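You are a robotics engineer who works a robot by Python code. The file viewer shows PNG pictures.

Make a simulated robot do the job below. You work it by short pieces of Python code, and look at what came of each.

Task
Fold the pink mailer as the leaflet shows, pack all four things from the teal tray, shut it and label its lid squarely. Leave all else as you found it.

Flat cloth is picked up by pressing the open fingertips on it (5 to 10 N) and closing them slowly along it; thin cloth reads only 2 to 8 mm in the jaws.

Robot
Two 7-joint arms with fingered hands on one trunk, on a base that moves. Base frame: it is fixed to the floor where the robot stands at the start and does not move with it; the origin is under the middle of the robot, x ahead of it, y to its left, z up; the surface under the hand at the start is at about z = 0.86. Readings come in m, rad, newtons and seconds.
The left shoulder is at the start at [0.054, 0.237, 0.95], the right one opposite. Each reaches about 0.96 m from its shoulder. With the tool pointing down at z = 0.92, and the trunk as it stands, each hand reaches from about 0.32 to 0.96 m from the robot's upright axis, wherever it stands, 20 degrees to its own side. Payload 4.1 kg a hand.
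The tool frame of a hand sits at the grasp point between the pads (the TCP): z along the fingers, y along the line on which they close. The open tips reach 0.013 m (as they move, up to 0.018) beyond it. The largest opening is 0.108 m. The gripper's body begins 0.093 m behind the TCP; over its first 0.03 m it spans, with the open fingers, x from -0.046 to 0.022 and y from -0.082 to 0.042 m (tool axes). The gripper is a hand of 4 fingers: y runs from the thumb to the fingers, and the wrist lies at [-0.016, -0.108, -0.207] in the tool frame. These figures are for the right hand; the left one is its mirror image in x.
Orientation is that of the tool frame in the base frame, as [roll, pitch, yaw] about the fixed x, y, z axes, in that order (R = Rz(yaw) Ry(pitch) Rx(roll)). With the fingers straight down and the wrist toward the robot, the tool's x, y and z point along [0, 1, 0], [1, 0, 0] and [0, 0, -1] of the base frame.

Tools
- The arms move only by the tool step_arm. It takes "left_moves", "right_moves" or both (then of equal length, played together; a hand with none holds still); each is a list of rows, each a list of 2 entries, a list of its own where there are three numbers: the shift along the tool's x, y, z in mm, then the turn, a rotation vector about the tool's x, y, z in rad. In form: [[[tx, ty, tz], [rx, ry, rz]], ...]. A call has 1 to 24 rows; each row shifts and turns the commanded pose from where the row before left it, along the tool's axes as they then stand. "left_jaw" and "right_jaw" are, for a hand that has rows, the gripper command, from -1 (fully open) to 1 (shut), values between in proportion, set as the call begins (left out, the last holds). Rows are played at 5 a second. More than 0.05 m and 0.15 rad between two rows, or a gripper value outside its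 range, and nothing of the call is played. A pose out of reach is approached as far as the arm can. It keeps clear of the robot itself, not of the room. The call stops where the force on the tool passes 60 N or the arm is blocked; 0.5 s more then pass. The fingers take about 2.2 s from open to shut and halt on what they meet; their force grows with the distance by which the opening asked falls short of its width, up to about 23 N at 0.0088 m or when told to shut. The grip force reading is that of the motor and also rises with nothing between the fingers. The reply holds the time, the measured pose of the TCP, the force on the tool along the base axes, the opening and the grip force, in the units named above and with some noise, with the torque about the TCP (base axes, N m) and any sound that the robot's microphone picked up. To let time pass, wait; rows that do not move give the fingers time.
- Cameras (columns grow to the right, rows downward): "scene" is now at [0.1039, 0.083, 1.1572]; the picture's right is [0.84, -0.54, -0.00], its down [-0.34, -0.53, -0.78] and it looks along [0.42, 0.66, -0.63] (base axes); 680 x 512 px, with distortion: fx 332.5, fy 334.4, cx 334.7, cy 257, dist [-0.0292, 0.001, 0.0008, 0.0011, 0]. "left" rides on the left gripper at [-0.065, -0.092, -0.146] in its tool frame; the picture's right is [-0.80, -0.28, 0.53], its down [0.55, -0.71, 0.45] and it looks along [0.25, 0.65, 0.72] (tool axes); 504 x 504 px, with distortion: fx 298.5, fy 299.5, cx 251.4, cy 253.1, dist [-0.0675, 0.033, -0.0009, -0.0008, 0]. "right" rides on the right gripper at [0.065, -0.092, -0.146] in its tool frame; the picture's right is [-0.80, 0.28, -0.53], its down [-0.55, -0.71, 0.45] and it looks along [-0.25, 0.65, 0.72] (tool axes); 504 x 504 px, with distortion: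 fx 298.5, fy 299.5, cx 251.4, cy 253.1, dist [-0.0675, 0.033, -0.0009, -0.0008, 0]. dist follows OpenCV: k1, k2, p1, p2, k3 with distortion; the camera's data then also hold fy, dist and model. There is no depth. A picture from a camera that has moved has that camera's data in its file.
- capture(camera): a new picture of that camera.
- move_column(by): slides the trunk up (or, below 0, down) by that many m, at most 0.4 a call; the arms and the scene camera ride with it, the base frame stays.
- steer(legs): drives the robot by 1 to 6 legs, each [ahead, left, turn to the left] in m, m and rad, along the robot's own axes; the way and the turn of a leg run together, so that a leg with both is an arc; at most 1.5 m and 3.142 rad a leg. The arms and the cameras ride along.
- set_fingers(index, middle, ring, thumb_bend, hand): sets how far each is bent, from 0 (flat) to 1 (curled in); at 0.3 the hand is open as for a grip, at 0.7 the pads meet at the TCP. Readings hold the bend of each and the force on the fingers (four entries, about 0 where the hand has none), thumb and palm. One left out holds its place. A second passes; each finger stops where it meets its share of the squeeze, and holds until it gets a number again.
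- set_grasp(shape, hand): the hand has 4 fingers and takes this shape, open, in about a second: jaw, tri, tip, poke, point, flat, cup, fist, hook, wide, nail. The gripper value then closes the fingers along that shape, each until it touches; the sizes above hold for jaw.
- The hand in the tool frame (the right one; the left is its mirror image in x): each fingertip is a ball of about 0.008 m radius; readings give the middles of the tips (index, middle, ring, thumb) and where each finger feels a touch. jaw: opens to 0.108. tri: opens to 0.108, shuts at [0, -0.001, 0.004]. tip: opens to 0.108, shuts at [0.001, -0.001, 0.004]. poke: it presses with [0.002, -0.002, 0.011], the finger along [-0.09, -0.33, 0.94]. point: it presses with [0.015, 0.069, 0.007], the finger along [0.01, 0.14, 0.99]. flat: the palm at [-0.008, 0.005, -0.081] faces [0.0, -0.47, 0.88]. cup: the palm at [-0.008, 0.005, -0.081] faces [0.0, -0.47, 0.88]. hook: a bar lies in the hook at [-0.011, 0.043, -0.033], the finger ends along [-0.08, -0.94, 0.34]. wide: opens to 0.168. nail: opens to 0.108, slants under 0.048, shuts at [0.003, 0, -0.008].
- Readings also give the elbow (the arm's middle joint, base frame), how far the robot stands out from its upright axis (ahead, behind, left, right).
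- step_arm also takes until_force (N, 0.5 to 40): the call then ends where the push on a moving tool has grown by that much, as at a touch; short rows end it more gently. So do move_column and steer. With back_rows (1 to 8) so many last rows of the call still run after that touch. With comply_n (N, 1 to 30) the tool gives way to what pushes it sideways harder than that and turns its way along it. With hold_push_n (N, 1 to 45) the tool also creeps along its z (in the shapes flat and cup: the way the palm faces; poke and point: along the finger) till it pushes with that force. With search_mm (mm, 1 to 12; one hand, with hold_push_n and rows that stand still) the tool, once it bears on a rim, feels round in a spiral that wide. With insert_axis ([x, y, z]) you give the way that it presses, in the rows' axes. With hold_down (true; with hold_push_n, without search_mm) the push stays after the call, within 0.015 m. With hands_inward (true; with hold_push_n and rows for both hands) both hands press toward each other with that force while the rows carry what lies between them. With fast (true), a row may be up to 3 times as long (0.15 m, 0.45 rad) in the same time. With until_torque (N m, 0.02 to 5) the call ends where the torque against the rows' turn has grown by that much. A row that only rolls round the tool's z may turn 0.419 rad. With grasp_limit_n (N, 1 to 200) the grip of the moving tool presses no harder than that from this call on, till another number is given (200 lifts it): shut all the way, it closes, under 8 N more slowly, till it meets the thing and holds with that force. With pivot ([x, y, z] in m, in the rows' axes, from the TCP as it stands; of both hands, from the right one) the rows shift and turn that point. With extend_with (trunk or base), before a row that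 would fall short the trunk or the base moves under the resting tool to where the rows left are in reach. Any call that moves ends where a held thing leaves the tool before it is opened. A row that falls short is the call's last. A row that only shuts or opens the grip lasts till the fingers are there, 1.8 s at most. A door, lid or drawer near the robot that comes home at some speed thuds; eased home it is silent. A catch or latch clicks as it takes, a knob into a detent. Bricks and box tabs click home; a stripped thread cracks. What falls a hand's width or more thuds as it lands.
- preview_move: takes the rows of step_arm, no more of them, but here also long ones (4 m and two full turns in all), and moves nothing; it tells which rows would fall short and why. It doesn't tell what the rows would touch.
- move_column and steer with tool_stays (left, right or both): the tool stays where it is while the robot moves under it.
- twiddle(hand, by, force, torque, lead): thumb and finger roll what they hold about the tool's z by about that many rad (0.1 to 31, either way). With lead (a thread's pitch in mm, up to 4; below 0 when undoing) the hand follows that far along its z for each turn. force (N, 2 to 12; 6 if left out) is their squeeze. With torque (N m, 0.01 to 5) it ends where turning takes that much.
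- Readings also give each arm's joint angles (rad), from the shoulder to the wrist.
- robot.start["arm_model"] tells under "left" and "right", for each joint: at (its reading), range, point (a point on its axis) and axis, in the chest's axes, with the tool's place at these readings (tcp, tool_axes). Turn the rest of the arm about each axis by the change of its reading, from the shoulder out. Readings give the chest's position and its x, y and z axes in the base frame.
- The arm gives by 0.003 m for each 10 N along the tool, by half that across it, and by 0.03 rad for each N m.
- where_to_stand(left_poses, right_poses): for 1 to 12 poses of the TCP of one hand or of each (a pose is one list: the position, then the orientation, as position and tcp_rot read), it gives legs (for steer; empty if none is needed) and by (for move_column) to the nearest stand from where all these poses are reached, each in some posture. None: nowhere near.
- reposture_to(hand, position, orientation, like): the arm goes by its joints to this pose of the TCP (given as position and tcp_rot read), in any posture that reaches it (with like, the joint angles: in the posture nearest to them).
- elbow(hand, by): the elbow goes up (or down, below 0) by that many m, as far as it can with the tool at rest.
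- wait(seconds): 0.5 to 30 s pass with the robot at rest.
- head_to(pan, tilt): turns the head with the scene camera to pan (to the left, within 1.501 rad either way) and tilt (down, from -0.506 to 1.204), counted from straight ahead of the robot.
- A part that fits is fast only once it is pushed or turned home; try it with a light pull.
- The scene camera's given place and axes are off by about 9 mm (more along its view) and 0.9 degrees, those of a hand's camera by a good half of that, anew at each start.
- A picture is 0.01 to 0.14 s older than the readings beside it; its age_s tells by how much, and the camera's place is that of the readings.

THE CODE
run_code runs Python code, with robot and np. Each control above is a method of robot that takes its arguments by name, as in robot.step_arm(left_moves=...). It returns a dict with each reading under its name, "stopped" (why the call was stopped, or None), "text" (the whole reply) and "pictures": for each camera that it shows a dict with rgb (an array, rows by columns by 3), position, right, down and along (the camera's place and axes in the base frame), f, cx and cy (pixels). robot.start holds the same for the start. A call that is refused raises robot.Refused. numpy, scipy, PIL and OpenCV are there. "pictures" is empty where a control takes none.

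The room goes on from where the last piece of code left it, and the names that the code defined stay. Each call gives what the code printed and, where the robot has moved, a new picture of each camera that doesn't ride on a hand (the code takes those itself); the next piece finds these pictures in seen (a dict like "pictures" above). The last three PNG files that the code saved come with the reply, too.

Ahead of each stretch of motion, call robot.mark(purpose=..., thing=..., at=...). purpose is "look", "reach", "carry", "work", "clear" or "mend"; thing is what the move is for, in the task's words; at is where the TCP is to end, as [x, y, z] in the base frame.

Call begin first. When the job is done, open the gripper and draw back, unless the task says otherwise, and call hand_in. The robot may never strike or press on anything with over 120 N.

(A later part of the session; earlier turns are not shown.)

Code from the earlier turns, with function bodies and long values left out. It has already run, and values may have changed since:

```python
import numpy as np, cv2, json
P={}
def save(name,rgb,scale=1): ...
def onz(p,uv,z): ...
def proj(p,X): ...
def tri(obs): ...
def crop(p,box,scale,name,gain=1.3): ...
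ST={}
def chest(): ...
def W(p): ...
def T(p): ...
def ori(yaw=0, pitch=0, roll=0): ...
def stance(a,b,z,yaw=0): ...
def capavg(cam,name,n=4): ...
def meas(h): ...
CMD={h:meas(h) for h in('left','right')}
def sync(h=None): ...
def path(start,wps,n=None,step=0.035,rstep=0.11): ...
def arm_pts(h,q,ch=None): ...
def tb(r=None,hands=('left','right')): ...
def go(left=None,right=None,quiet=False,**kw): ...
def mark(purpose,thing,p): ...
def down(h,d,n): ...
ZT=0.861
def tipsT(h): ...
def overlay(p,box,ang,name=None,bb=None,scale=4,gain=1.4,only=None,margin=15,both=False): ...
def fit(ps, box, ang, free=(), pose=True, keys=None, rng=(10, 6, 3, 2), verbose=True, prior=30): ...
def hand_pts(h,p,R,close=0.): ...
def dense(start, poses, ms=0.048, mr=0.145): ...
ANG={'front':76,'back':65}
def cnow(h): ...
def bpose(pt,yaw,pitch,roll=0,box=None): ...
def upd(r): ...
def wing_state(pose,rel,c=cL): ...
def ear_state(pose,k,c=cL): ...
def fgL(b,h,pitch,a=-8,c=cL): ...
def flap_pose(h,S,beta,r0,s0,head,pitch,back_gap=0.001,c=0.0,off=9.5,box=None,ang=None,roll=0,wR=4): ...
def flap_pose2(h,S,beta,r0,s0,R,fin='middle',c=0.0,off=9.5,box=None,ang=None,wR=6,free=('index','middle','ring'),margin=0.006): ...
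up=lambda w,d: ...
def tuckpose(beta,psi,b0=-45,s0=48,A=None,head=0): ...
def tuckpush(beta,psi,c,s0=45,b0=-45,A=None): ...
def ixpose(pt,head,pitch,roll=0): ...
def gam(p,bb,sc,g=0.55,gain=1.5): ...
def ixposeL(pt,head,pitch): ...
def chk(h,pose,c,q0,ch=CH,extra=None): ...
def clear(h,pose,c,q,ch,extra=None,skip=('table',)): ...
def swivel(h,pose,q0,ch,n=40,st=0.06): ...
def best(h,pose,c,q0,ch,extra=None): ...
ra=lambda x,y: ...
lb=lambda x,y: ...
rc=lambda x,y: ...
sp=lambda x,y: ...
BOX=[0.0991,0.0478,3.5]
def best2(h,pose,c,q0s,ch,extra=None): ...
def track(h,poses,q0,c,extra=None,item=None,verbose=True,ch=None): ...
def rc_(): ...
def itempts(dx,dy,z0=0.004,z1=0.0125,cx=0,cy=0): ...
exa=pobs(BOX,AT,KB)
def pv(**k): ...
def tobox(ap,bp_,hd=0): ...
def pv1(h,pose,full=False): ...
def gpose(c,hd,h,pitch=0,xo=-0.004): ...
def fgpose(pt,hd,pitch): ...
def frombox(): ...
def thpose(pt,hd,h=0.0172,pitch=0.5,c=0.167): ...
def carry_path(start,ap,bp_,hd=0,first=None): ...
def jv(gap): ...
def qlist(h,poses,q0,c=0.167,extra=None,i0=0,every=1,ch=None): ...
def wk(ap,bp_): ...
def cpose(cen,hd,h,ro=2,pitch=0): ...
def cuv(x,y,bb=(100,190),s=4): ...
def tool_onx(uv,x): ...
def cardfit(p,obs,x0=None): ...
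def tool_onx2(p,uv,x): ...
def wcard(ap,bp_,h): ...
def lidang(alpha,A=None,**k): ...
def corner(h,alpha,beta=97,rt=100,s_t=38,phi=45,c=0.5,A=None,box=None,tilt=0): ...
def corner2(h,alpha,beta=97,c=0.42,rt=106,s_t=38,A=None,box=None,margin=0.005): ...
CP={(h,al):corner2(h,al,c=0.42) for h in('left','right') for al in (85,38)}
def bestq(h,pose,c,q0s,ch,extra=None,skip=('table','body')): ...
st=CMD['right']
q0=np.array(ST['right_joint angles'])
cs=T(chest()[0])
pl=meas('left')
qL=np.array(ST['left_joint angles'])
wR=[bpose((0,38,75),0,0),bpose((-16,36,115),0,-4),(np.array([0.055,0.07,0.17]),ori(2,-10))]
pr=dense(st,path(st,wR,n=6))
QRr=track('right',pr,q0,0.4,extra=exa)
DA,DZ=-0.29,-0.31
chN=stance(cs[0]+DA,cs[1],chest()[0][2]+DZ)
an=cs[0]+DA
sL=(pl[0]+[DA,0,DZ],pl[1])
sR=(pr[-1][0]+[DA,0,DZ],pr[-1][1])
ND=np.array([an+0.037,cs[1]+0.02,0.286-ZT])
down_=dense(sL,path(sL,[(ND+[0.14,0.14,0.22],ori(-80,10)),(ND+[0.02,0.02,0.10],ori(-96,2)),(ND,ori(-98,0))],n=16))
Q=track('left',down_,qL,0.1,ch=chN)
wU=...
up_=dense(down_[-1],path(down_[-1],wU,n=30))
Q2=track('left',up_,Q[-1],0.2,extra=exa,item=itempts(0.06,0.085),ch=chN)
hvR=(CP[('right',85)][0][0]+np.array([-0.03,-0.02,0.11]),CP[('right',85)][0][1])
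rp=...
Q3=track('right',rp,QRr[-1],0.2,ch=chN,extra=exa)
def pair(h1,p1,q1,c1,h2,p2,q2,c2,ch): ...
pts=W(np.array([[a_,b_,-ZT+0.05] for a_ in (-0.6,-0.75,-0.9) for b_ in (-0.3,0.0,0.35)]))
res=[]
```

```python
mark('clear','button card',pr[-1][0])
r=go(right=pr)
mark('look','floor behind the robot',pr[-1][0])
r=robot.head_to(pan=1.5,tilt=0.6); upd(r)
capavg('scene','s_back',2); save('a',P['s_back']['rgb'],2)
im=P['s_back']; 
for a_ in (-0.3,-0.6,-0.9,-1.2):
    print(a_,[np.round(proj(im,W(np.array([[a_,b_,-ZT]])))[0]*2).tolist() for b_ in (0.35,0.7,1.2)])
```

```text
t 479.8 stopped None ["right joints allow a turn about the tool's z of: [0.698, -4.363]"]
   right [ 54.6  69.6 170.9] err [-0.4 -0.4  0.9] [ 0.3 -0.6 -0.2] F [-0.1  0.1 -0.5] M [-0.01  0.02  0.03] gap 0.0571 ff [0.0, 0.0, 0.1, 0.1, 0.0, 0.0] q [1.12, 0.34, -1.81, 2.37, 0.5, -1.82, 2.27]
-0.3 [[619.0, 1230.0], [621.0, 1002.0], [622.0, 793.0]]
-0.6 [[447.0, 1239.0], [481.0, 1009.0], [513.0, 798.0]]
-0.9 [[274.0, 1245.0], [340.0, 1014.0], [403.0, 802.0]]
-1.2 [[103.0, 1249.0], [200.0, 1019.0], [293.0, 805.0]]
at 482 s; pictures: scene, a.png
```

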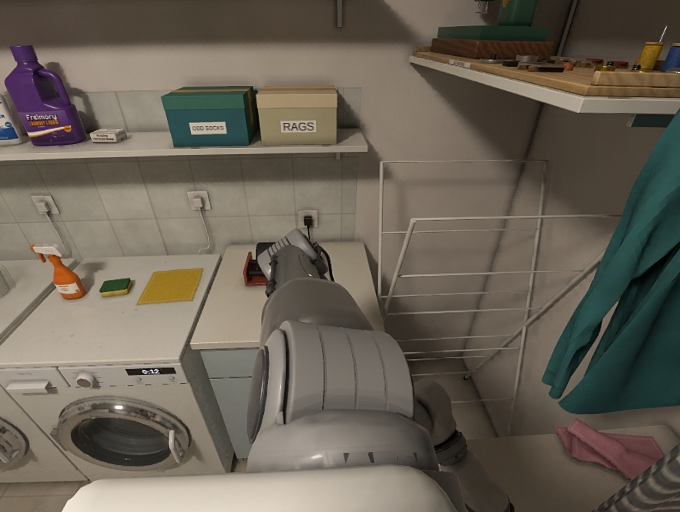

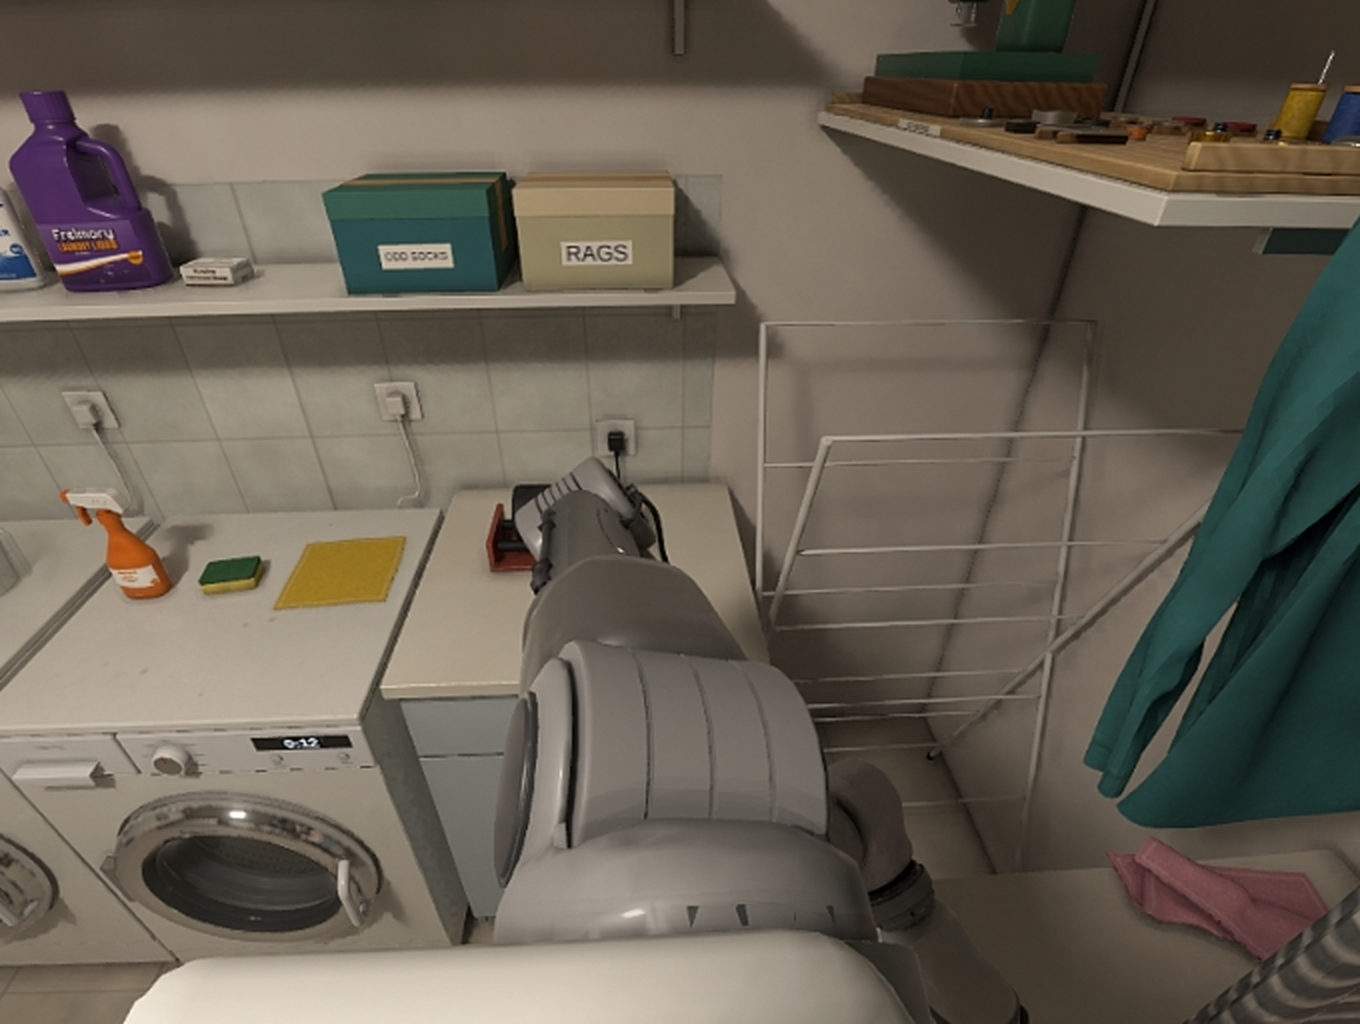

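```python
for nm,u,h in (('machine foot',(462,945),-ZT),('machine foot2',(0,966),-ZT),('machine top',(360,720),0.0),('counter',(385,690),0.02)):
    print(nm,np.round(T(onz(im,np.array(u)/2,ZT+h)),2))
print(T(np.array(ST['left_elbow'])),ST['stands out'])
```

```text
machine foot [[-0.67  0.83 -0.86]]
machine foot2 [[-1.72  0.81 -0.86]]
machine top [[-0.65  0.77  0.  ]]
counter [[-0.62  0.81  0.02]]
[-0.27359084  0.62484387  0.4467    ] [0.519, 0.289, 0.682, 0.354]
at 482 s; pictures: none, as the robot has not moved
```

```python
mark('mend','needles box (fetch it from the base deck)',ND)
r=robot.head_to(pan=0.0,tilt=0.72); upd(r)
r=robot.steer(legs=[[-0.29,0,0]]); upd(r); print(r['stopped'],T(chest()[0]),ST['robot x, y, heading'])
if not r['stopped']:
    r=robot.move_column(by=-0.31); upd(r); print(r['stopped'],T(chest()[0]),chest()[0][2])
sync(); tb(r)
capavg('left','l_n0',2); capavg('right','r_n0',2)
save('a',P['l_n0']['rgb'],2); save('b',P['r_n0']['rgb'],2)
```

```text
None [-0.57600883  0.02689103  0.5719    ] [-0.29, -0.0916, 0.385]
None [-0.5730971   0.02582246  0.2619    ] 1.1229
t 490.7 stopped None []
   left [-259.9  280.9 -200.5] err [0. 0. 0.] [0. 0. 0.] F [-0.2  0.2 -0.3] M [ 0.01 -0.01  0.02] gap 0.031 ff [0.1, 0.0, 0.0, 0.0, 0.1, 0.0] q [-0.33, 1.27, -0.7, 2.34, 0.96, -0.14, -0.4]
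   right [-238.4   69.  -137.4] err [0. 0. 0.] [0. 0. 0.] F [ 0.5 -0.5  0.8] M [-0.    0.04  0.02] gap 0.0571 ff [0.0, 0.1, 0.0, 0.0, 0.0, 0.0] q [1.12, 0.34, -1.81, 2.37, 0.51, -1.82, 2.27]
at 491 s; pictures: scene, a.png, b.png
```

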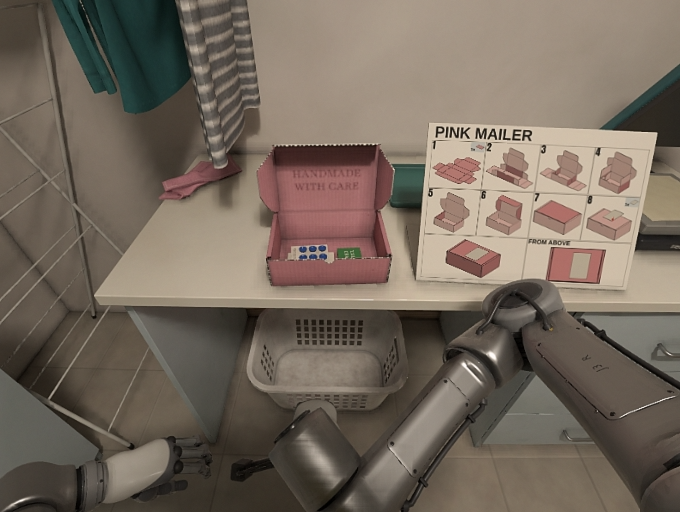

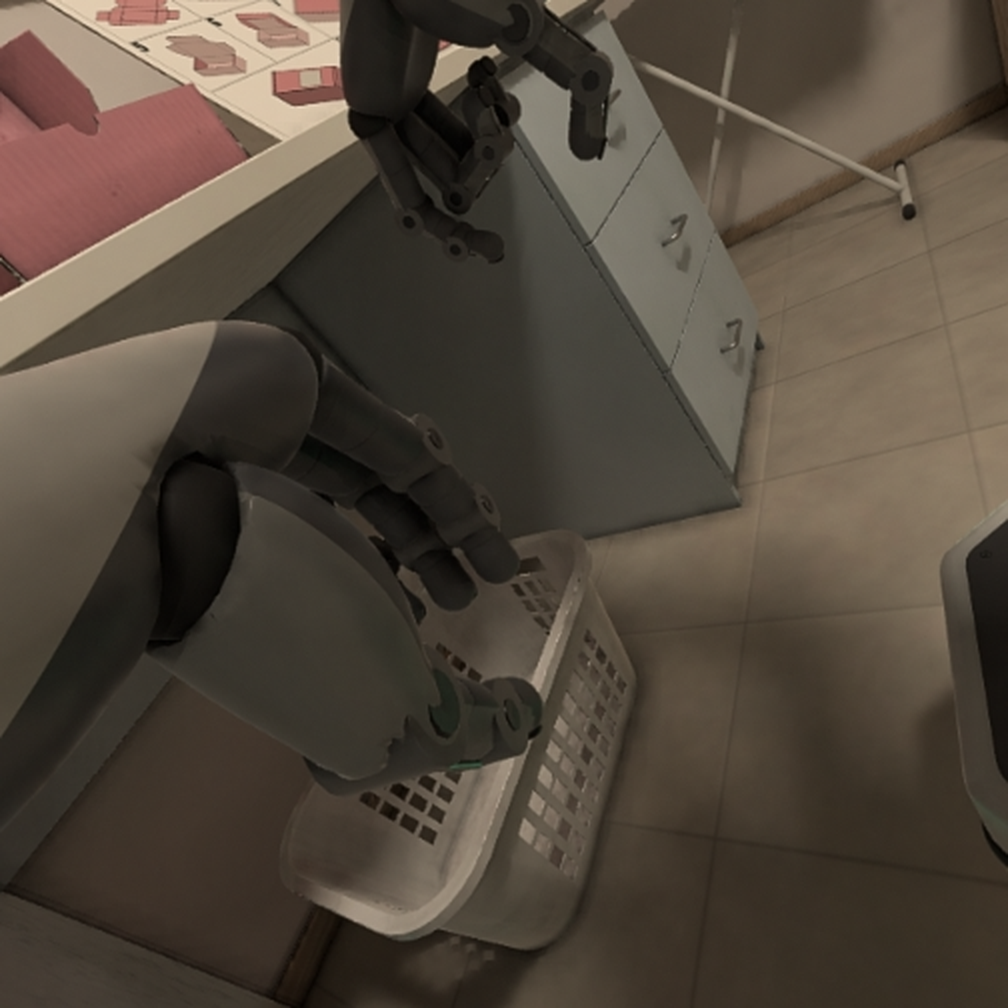

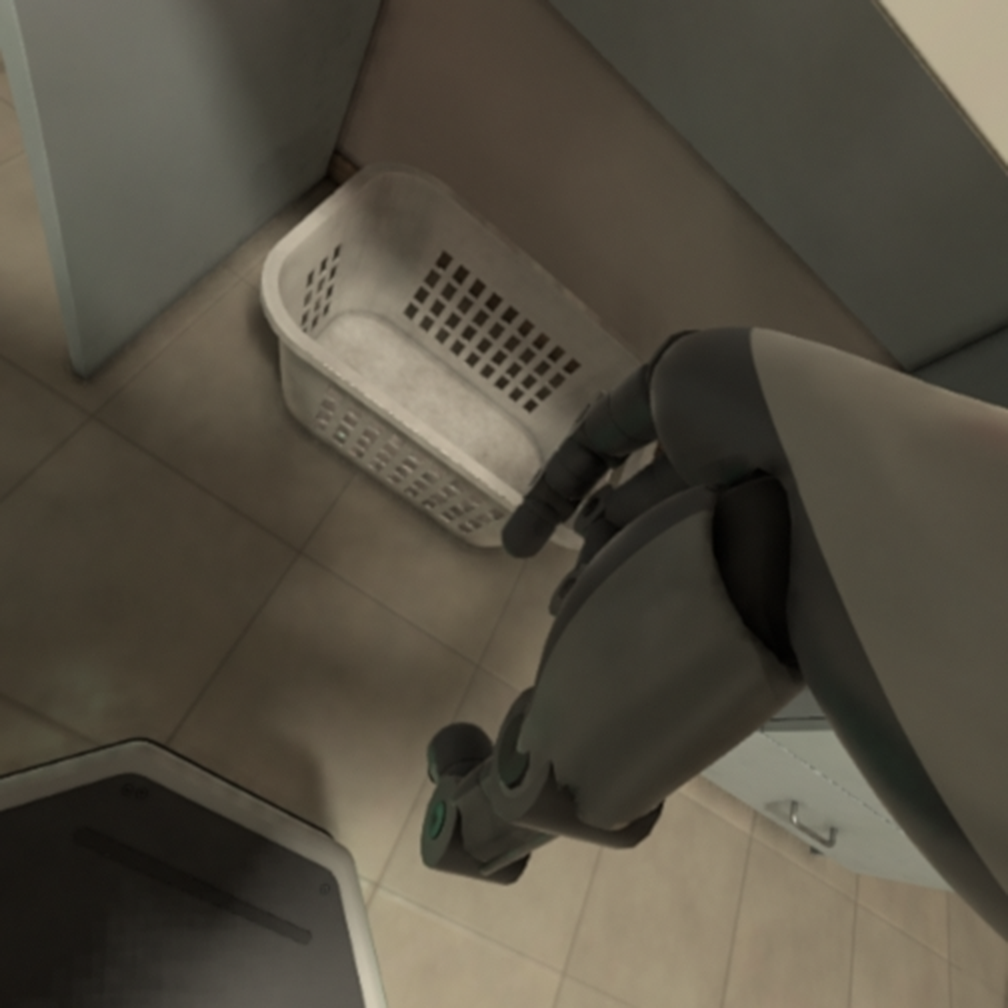

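```python
cs=T(chest()[0]); chN=chest()
ND=np.array([cs[0]+0.037,cs[1]+0.02,0.286-ZT])
sL=CMD['left']; sR=CMD['right']; qL=np.array(ST['left_joint angles']); qR=np.array(ST['right_joint angles'])
dl=dense(sL,path(sL,[(ND+[0.16,0.14,0.24],ori(-80,10)),(ND+[0.03,0.02,0.12],ori(-96,2))],n=18))
rp=dense(sR,path(sR,[(np.array([-0.13,0.03,-0.04]),ori(8,-8)),(np.array([-0.06,0.0,0.12]),ori(16,-6)),(np.array([0.03,-0.04,0.255]),ori(30,0)),hvR],n=18))
print(len(dl),len(rp))
Q3=track('right',rp,qR,0.0,extra=exa); Q=track('left',dl,qL,0.0)
print(pv(left=dl,right=rp))
print(pv(left=dl+path(dl[-1],[(ND,ori(-98,0))],n=5)))
```

```text
18 18
  n 18 margin 0.09@6 q [ 1.62  0.96 -1.05  1.54  1.87 -1.07  0.23] elbow [-0.16 -0.4   0.38] 
     table 24@6 ring | body 46@0 wrist2 | tuck 21@14 middle | front 23@8 ring
  n 18 margin 0.19@0 q [-0.3   0.54 -1.26  1.77  0.35 -0.58 -0.73] elbow [-0.61  0.43 -0.07] 
     body -105@17 palm
every row is in reach
True
every row is in reach
True
at 491 s; pictures: scene
```

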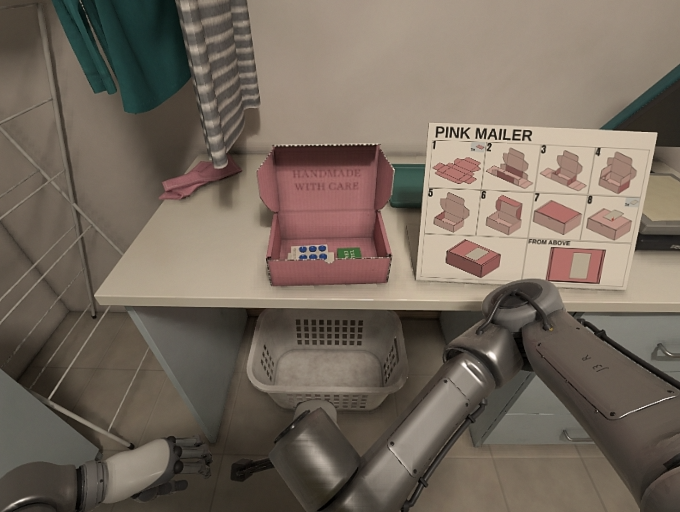

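```python
capavg('scene','s_n0',4)
overlay(P['s_n0'],BOX,ANG,name='ov',bb=(240,130,410,300),scale=6,both=True)
try:
    o=fit([P['s_n0']],BOX,ANG,free=('dustL','dustR','tuck','lid','front'),pose=True); print(o)
except Exception as e: print('fit',e)
```

```text
fit box [0.1003, 0.0487, 3.6294] {'dustL': np.float64(69.9), 'dustR': np.float64(74.4), 'tuck': np.float64(89.3), 'lid': np.float64(5.2), 'front': np.float64(84.8)} n [309] med 0.24 {'dustL': 21, 'dustR': 22, 'tuck': 32, 'lid': 26, 'front': 62}
([np.float64(0.10031001134001118), np.float64(0.048722074125995385), np.float64(3.6294366027921994)], {'front': np.float64(84.81493604989444), 'back': 83.5, 'ebR': 90, 'efR': 90, 'outR': 90, 'topR': 90, 'inR': 90, 'ebL': 90, 'efL': 90, 'outL': 90, 'topL': 90, 'inL': 90, 'lid': np.float64(5.191788086854194), 'dustL': np.float64(69.89330806049274), 'dustR': np.float64(74.42402928063854), 'tuck': np.float64(89.33107317705549)})
at 491 s; pictures: none, as the robot has not moved
```

```python
import os
im=overlay(P['s_n0'],o[0],o[1],bb=(245,130,405,295),scale=5,both=True); save('ov1',im)
im=overlay(P['s_n0'],BOX,ANG,bb=(245,130,405,295),scale=5); save('ov2',im)
o2=fit([P['s_k0'],P['s_n0'],P['s_t0']],BOX,ANG,free=('dustL','dustR','tuck','lid','front'),pose=True)
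```

```text
fit box [0.1, 0.0485, 3.5496] {'dustL': np.float64(68.9), 'dustR': np.float64(74.2), 'tuck': np.float64(59.5), 'lid': np.float64(1.8), 'front': np.float64(84.6)} n [234, 278, 234] med 0.25 {'dustL': 49, 'dustR': 60, 'tuck': 70, 'lid': 87, 'front': 140}
at 491 s; pictures: ov1.png, ov2.png
```

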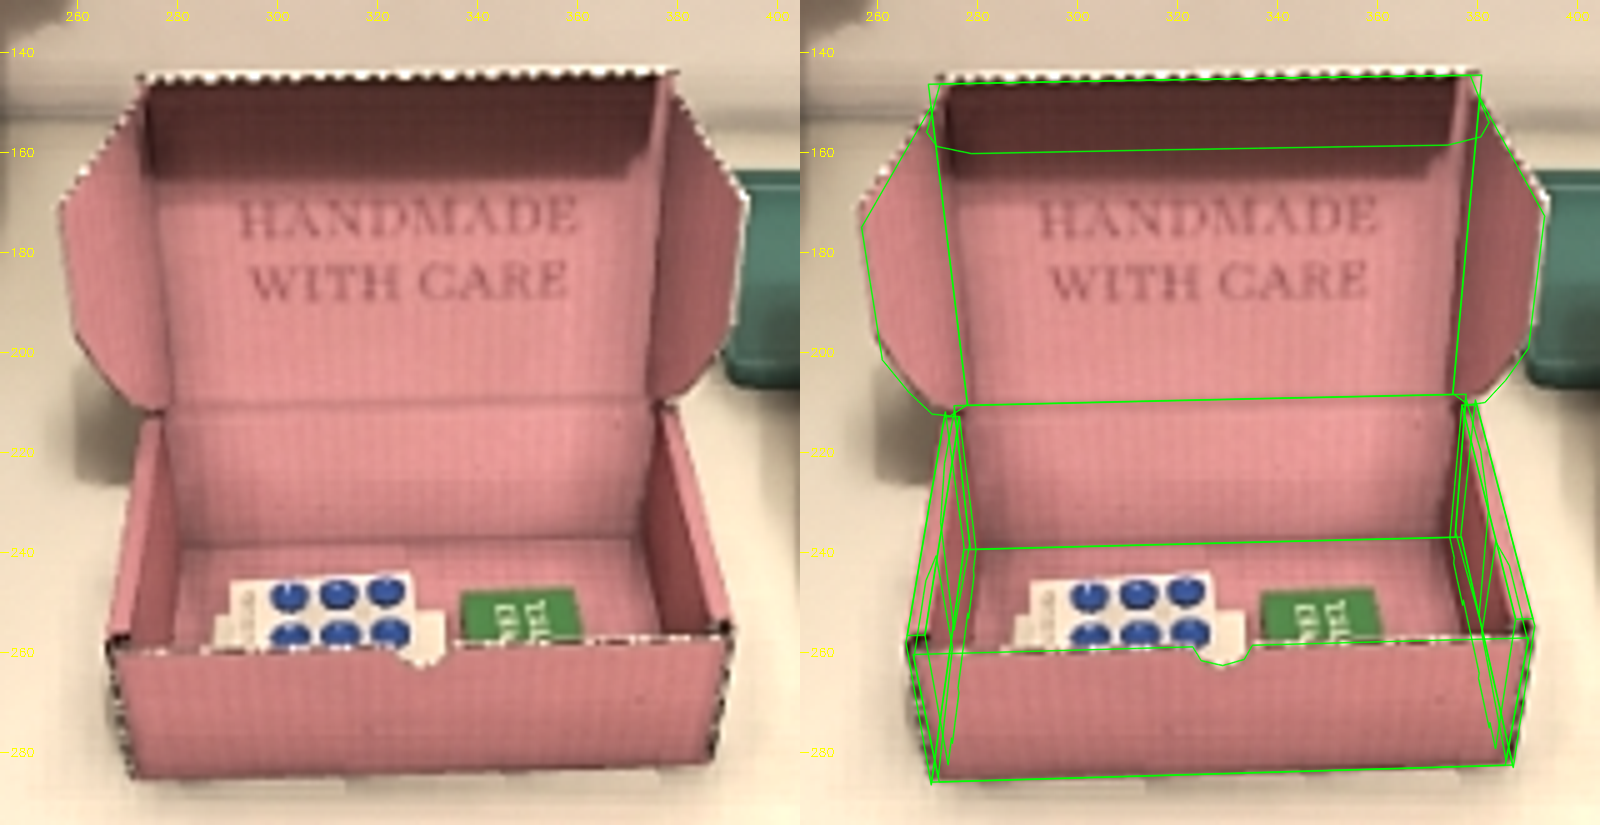

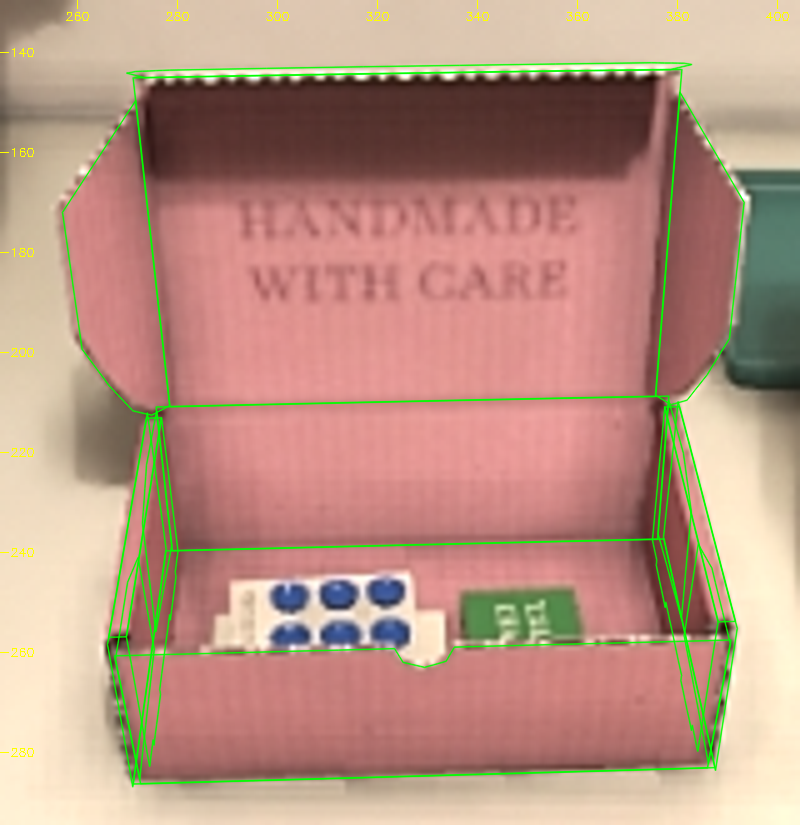

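```python
BOX=[0.0996,0.0482,3.5]
mark('reach','needles box',ND)
r=robot.set_grasp(shape='tri',hand='left'); upd(r)
r=robot.set_grasp(shape='jaw',hand='right'); upd(r)
r=go(left=dl,right=rp,right_jaw=jv(0.08),grasp_limit_n=8)
capavg('left','l_n1',6); capavg('right','r_n1',3)
save('a',np.clip(P['l_n1']['rgb'].astype(float)*2.0,0,255).astype(np.uint8),2); save('b',P['r_n1']['rgb'],2)
```

```text
t 497.2 stopped None ["left joints allow a turn about the tool's z of: [3.142, -0.524]", "right joints allow a turn about the tool's z of: [2.618, -1.222]"]
   left [-506.6   67.8 -456.1] err [-0.5  2.  -1.1] [ 0.1 -0.1  0.3] F [-0.9 -0.4  0.1] M [-0.    0.02 -0.02] gap 0.1053 ff [0.1, 0.0, 0.0, 0.0, 0.1, 0.0] q [-0.32, 0.53, -1.23, 1.78, 0.36, -0.6, -0.76]
   right [133.9 -48.3 292. ] err [-1.   3.7 -3.4] [ 0.2 -0.4  0.1] F [ 0.3 -1.4 -0.7] M [-0.03  0.03 -0.01] gap 0.0798 ff [0.0, 0.1, 0.1, 0.0, 0.0, 0.1] q [1.56, 0.93, -0.97, 1.56, 1.8, -1.11, 0.25]
at 497 s; pictures: scene, a.png, b.png
```

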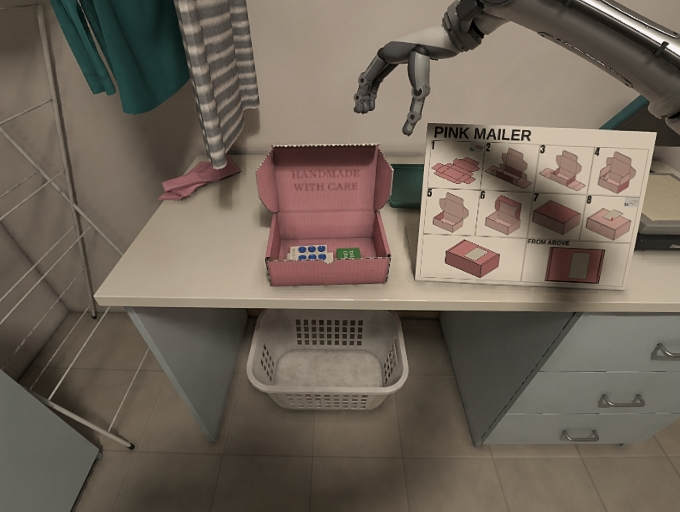

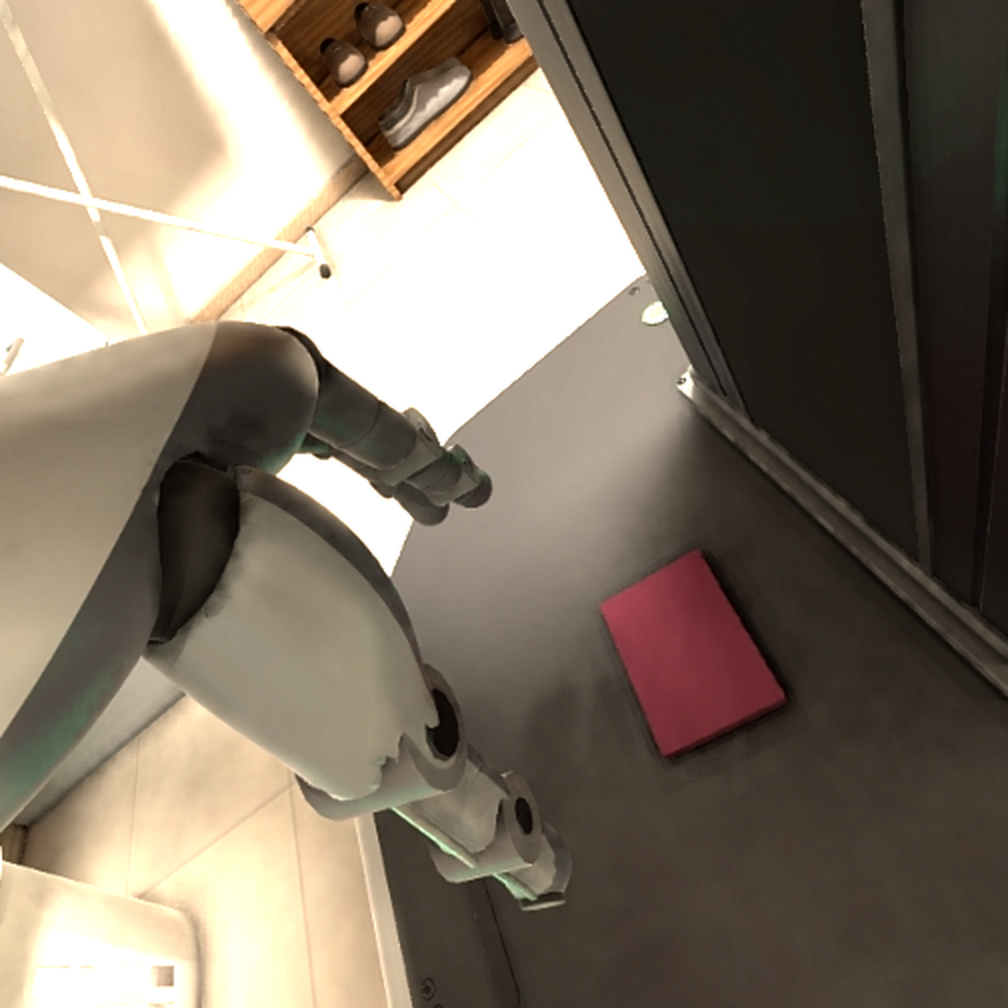

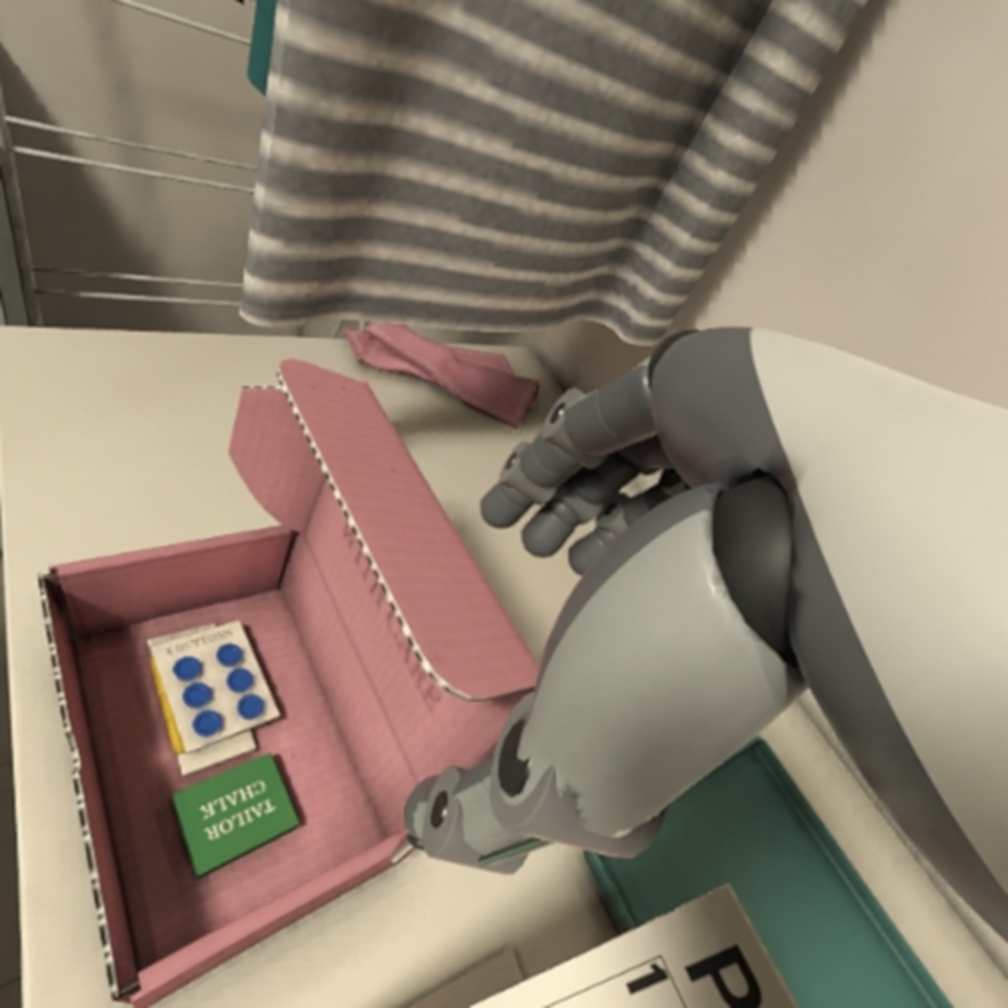

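```python
p=P['l_n1']
crop(p,(280,255,410,395),7,'c',gain=2.5)
print(np.round(proj(p,W(tipsT('left'))),1))
crop(p,(180,190,300,470),4,'d',gain=2.5)
U=np.array([(600,606),(697,549),(786,698),(664,755)])/2
for z in (0.272,0.28,0.288):
    X=T(onz(p,U,z)); print(z,np.round(X[:,:2]*1000,1).tolist(),np.round(np.linalg.norm(X-np.roll(X,1,0),axis=1)*1000,1))
for u in ((680,390),(1008,700),(745,415),(930,575)): print(np.round(T(onz(p,np.array(u)/2,0.272))*1000))
print(T(p['position']))
```

```text
[[237.3 238.2]
 [215.6 247.3]
 [133.2 309.3]
 [270.5 422.6]]
0.272 [[-512.8, 5.2], [-569.9, 12.0], [-559.5, 93.3], [-502.8, 85.2]] [80.6 57.5 82.  57.3]
0.28 [[-514.2, 10.1], [-569.7, 16.7], [-559.6, 95.6], [-504.5, 87.7]] [78.2 55.8 79.5 55.6]
0.288 [[-515.6, 15.0], [-569.4, 21.4], [-559.6, 97.9], [-506.2, 90.2]] [75.8 54.1 77.1 53.9]
[[-622.  -80. -589.]]
[[-620.  135. -589.]]
[[-635.  -36. -589.]]
[[-635.   85. -589.]]
[-0.56019119  0.17057647 -0.31953213]
at 497 s; pictures: c.png, d.png
```

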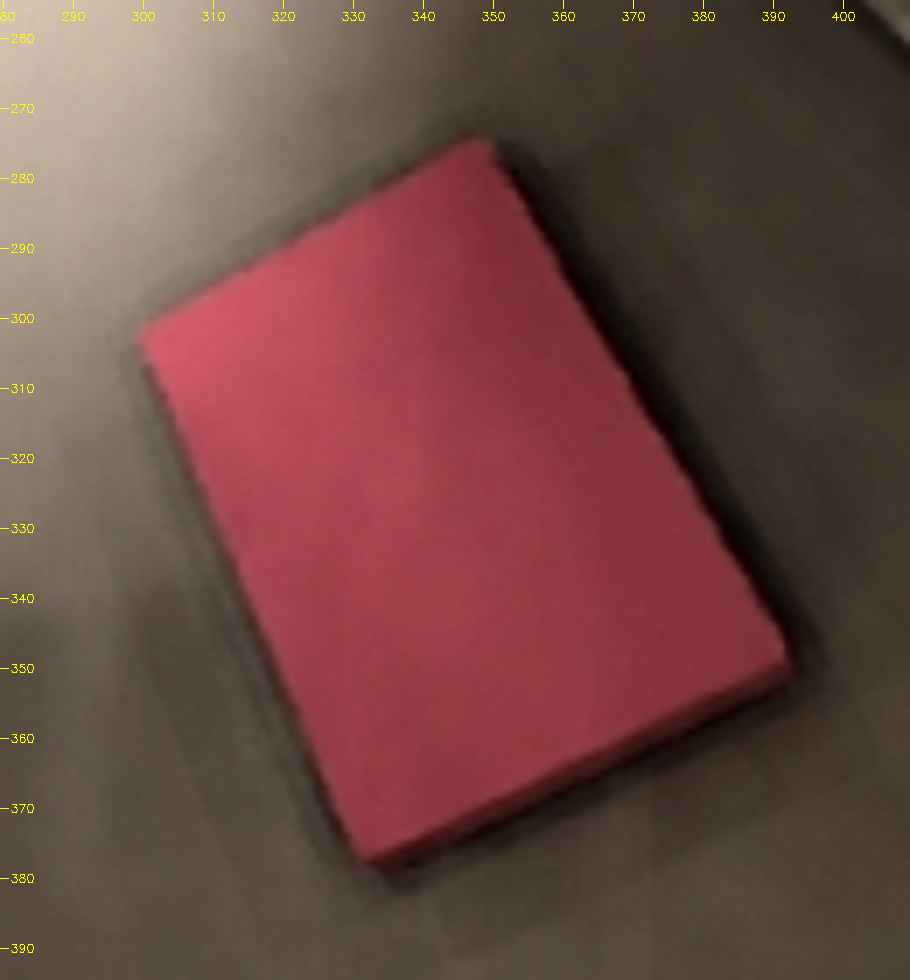

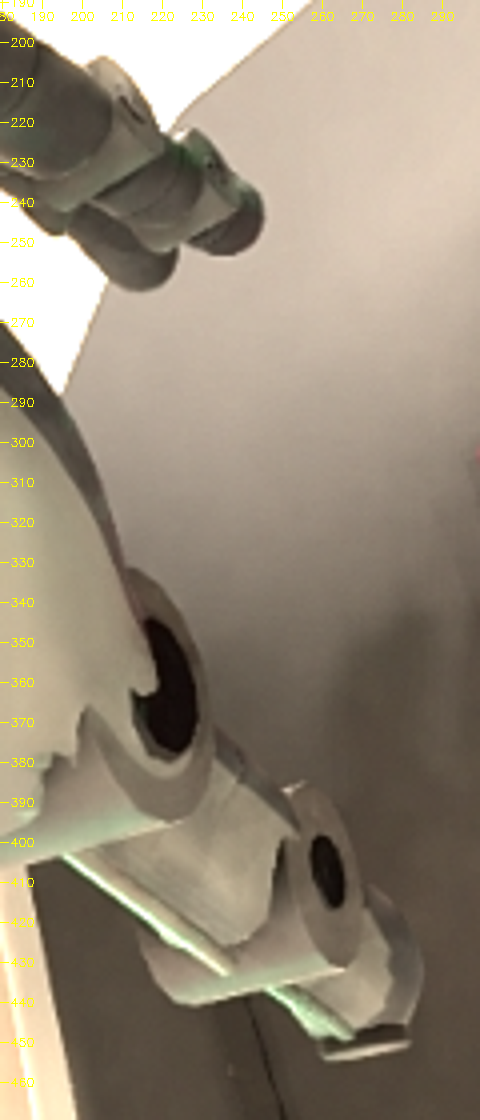

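```python
def lcorr(p):
    q=dict(p); q['position']=np.array(p['position'])-0.0035*np.array(p['down']); return q
print(np.round(proj(lcorr(p),W(tipsT('left'))),1)[[0,1,3]])
U1=np.array([(298.7,302.3),(348.6,273.6),(393,348),(331.5,378)])
X=T(onz(lcorr(p),U1,0.27)); cen=X.mean(0); print(np.round(cen*1000,1)); d=(X[0]+X[1]-X[2]-X[3]); hdN=np.degrees(np.arctan2(d[1],d[0])); print(hdN)
hv=(np.array([cen[0]+0.001,cen[1],0.325-ZT]),ori(hdN,0))
pp=path(CMD['left'],[hv],n=5); print(pv(left=pp))
r=go(left=pp)
capavg('left','l_n2',6); save('a',np.clip(P['l_n2']['rgb'].astype(float)*2.0,0,255).astype(np.uint8),2)
```

```text
[[237.3 243.1]
 [215.6 252. ]
 [270.5 429.8]]
[-538.    44.3 -591. ]
-97.11810800648738
every row is in reach
True
t 498.7 stopped None ["left joints allow a turn about the tool's z of: [2.094, -0.175]"]
   left [-537.5   43.8 -537.7] err [-0.4 -0.5 -1.7] [0.1 0.1 0.2] F [-1.   0.2 -0.5] M [-0.01  0.02 -0.01] gap 0.1053 ff [0.1, 0.0, 0.0, 0.0, 0.0, 0.0] q [-0.3, 0.37, -1.28, 1.41, 0.36, -0.43, -0.83]
at 499 s; pictures: scene, a.png
```

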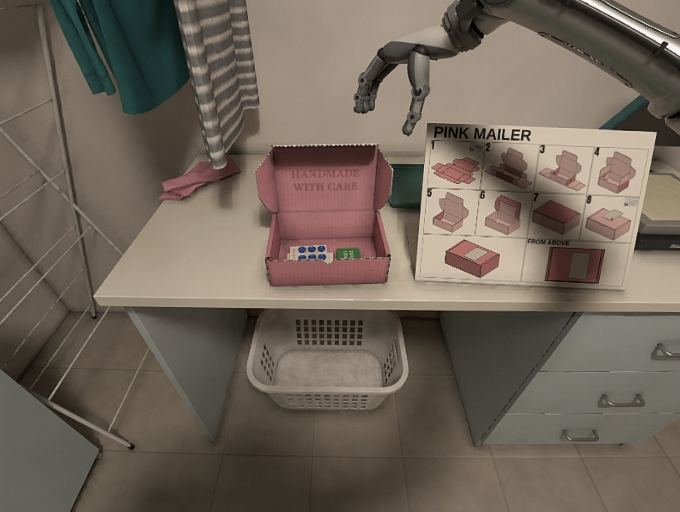

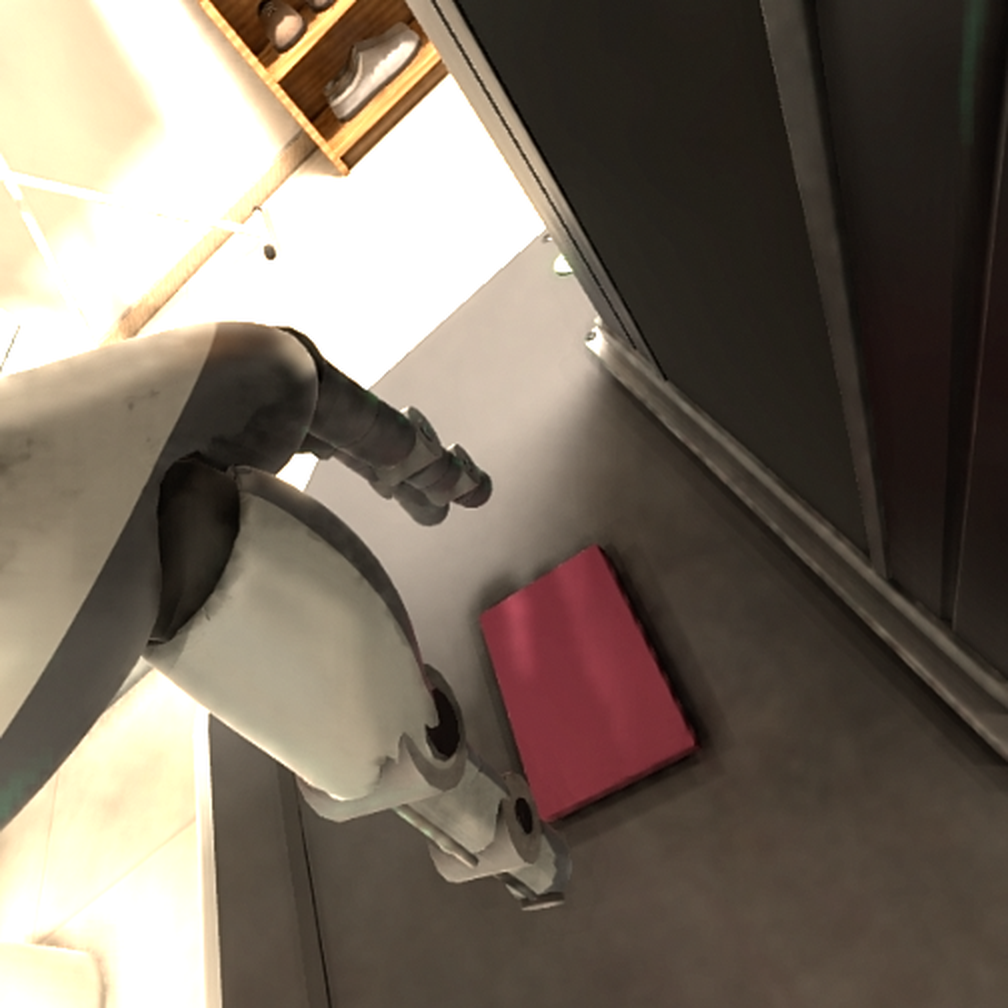

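```python
p1=lcorr(P['l_n1']); p2=lcorr(P['l_n2'])
U2=np.array([(480,615),(596,544),(697,742),(545,822)])/2-0.25
Xs=[]
for u1,u2 in zip(U1,U2):
    X,e=tri([(p1,u1),(p2,u2)]); Xs.append(X); print(np.round(T(X)*1000,1),round(X[2],4),np.round(e,1).tolist())
Xs=np.array(Xs); print(np.round(np.linalg.norm(Xs-np.roll(Xs,1,0),axis=1)*1000,1))
for z in (0.26,0.265,0.27):
    X=T(onz(p2,U2,z)); print(z,np.round(X.mean(0)*1000,1),np.round(np.linalg.norm(X-np.roll(X,1,0),axis=1)*1000,1), np.round(T(onz(p1,U1,z)).mean(0)*1000,1))
print(ST['left_fingertips'])
```

```text
[-511.4   -7.  -601.7] 0.2593 [[0.1, 0.5], [-0.1, -0.6]]
[-572.4    6.  -594. ] 0.267 [[0.1, 1.0], [-0.1, -1.2]]
[-562.3   89.5 -593. ] 0.268 [[0.6, 0.6], [-0.8, -0.9]]
[-502.4   81.4 -597.1] 0.2639 [[1.0, 1.3], [-1.2, -1.8]]
[89.  62.9 84.1 60.5]
0.26 [-536.2   41.5 -601. ] [88.2 60.3 86.3 60.6] [-537.1   39.8 -601. ]
0.265 [-537.6   44.  -596. ] [86.  58.8 84.2 59.1] [-537.6   42.  -596. ]
0.27 [-538.9   46.5 -591. ] [83.9 57.3 82.1 57.6] [-538.    44.3 -591. ]
[[-0.0089, 0.0573, 0.0047], [0.0092, 0.0614, 0.0034], [0.0267, -0.0077, -0.0594], [0.0071, -0.0614, 0.0018]]
at 499 s; pictures: none, as the robot has not moved
```

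```python
gN=(np.array([-0.5398,0.0432,-0.585]),ori(-97.3,0.8))
pp=path(CMD['left'],[gN],n=5); print(pv(left=pp+[up(gN,-0.01)]))
r=go(left=pp,left_jaw=jv(0.101),grasp_limit_n=8)
r=go(left=down('left',0.004,2)+[up(gN,-0.004)]*3,hold_push_n=2.5)
print(np.round(tipsT('left')*1000,1)[[0,1,3]].tolist(),ST['left_fingertips'],ST['left_touch'])
capavg('left','l_n3',4); save('a',np.clip(P['l_n3']['rgb'].astype(float)*2.0,0,255).astype(np.uint8),2)
```

```text
left hand would fall short: row 6 (row 6: the arm would meet the robot's body; short by 0.009 m and 0.0 rad; no clear posture reaches the last pose from here; it does with the base -0.3 m ahead and 0.0 to the left and the trunk moved by -0.15; with extend_with the robot looks for a place from which the rows are in reach)
False
t 500.0 stopped None ["left joints allow a turn about the tool's z of: [1.571, -0.175]"]
   left [-540.6   42.4 -587. ] err [-0.8 -0.8 -2. ] [0.4 0.  0. ] F [ 0.4  1.3 -0.3] M [ 0.   -0.02  0.02] gap 0.1023 ff [0.0, 0.0, 0.1, 0.0, 0.0, 0.1] q [-0.21, 0.28, -1.36, 1.16, 0.5, -0.26, -0.88]
t 500.6 stopped None ["left hand out of reach, approached as far as the arm can: row 1 (row 1: the arm would meet the robot's body; short by 0.001 m and 0.0 rad)", "left joints allow a turn about the tool's z of: [1.222, -0.175]"]
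   left [-540.8   40.5 -588.8] err [-1.  -2.7  0.2] [0.5 0.1 0. ] F [ 0.2  0.6 -0.3] M [-0.01  0.02  0.04] gap 0.1023 ff [0.0, 0.0, 0.0, 0.1, 0.0, 0.0] q [-0.21, 0.28, -1.36, 1.15, 0.5, -0.26, -0.88]
[[-557.5, -15.8, -593.1], [-538.9, -18.5, -592.8], [-526.6, 97.5, -593.0]] [[-0.0095, 0.0579, 0.0047], [0.0093, 0.0582, 0.0043], [0.0267, -0.0077, -0.0594], [0.0068, -0.0584, 0.0039]] None
at 501 s; pictures: scene, a.png
```

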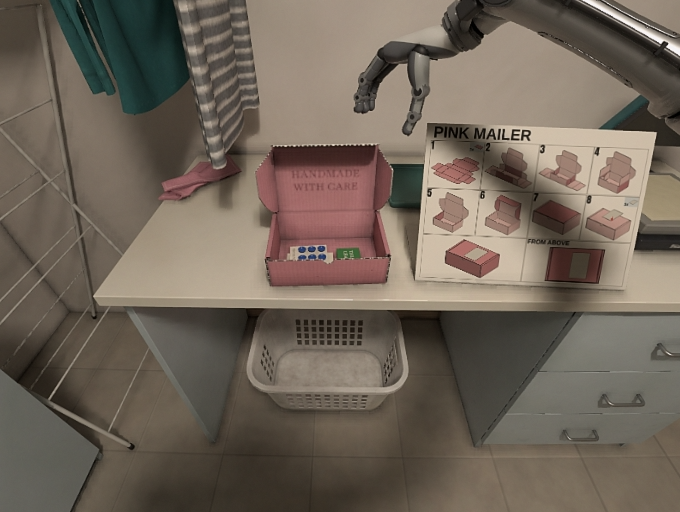

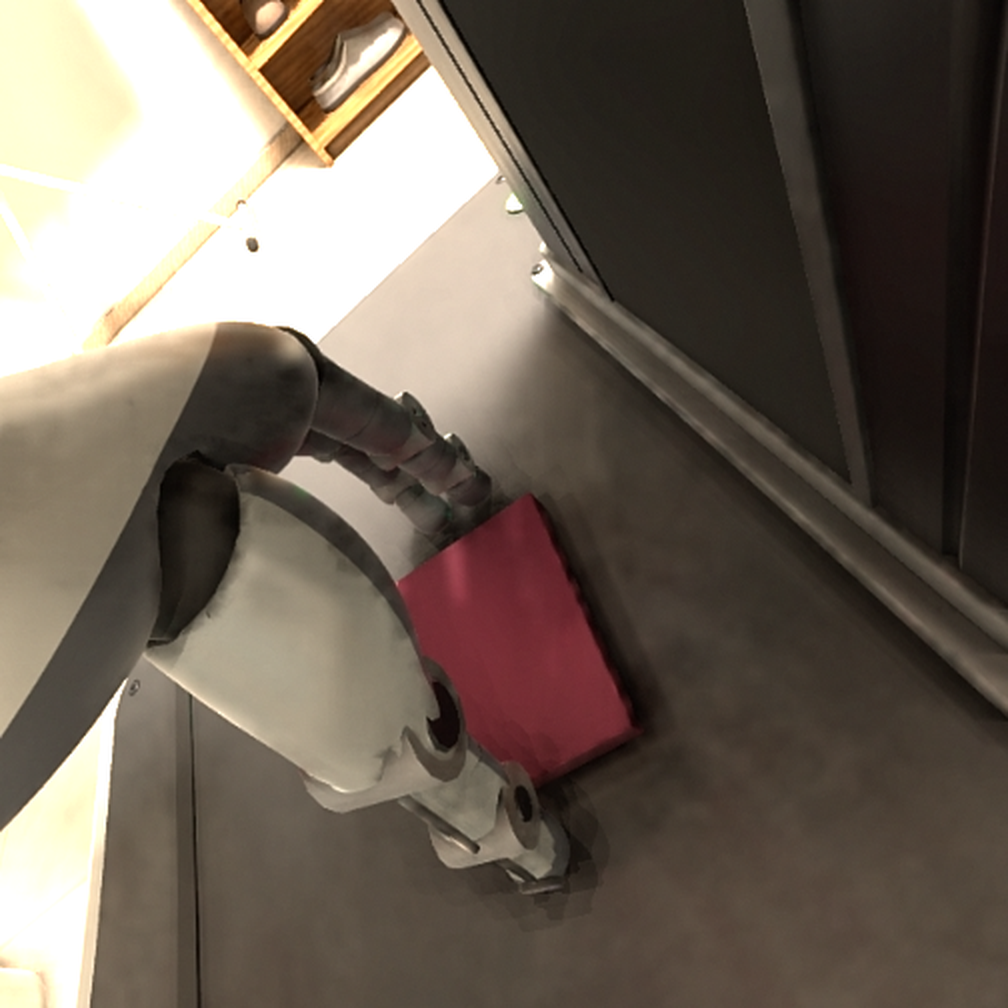

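```python
p3=lcorr(P['l_n3'])
crop(P['l_n3'],(190,220,340,460),4,'c',gain=2.8)
U3=[None,np.array([531,493])/2-0.25,np.array([638,728])/2-0.25,None]
for i in (1,2):
    X,e=tri([(p1,U1[i]),(p2,U2[i]),(p3,U3[i])]); print(np.round(T(X)*1000,1),round(X[2],4),np.round(e,1).tolist())
for z in (0.26,0.264,0.268):
    X=T(onz(p3,np.array([U3[1],U3[2]]),z)); print(z,np.round(X*1000,1).tolist(),round(np.linalg.norm(X[0]-X[1])*1000,1))
print(np.round(meas('left')[0]*1000,1), np.round(CMD['left'][0]*1000,1))
```

```text
[-572.4    6.  -594.2] 0.2668 [[0.1, 1.0], [-0.1, -1.2], [0.0, -0.1]]
[-562.2   89.1 -594.3] 0.2667 [[0.6, 0.7], [-0.6, -1.0], [-0.2, -0.0]]
0.26 [[-571.4, -0.3, -601.0], [-560.8, 86.8, -601.0]] 87.8
0.264 [[-572.0, 3.4, -597.0], [-561.7, 88.3, -597.0]] 85.5
0.268 [[-572.6, 7.1, -593.0], [-562.6, 89.7, -593.0]] 83.2
[-540.8   40.5 -588.8] [-540.8   40.5 -588.8]
at 501 s; pictures: c.png
```

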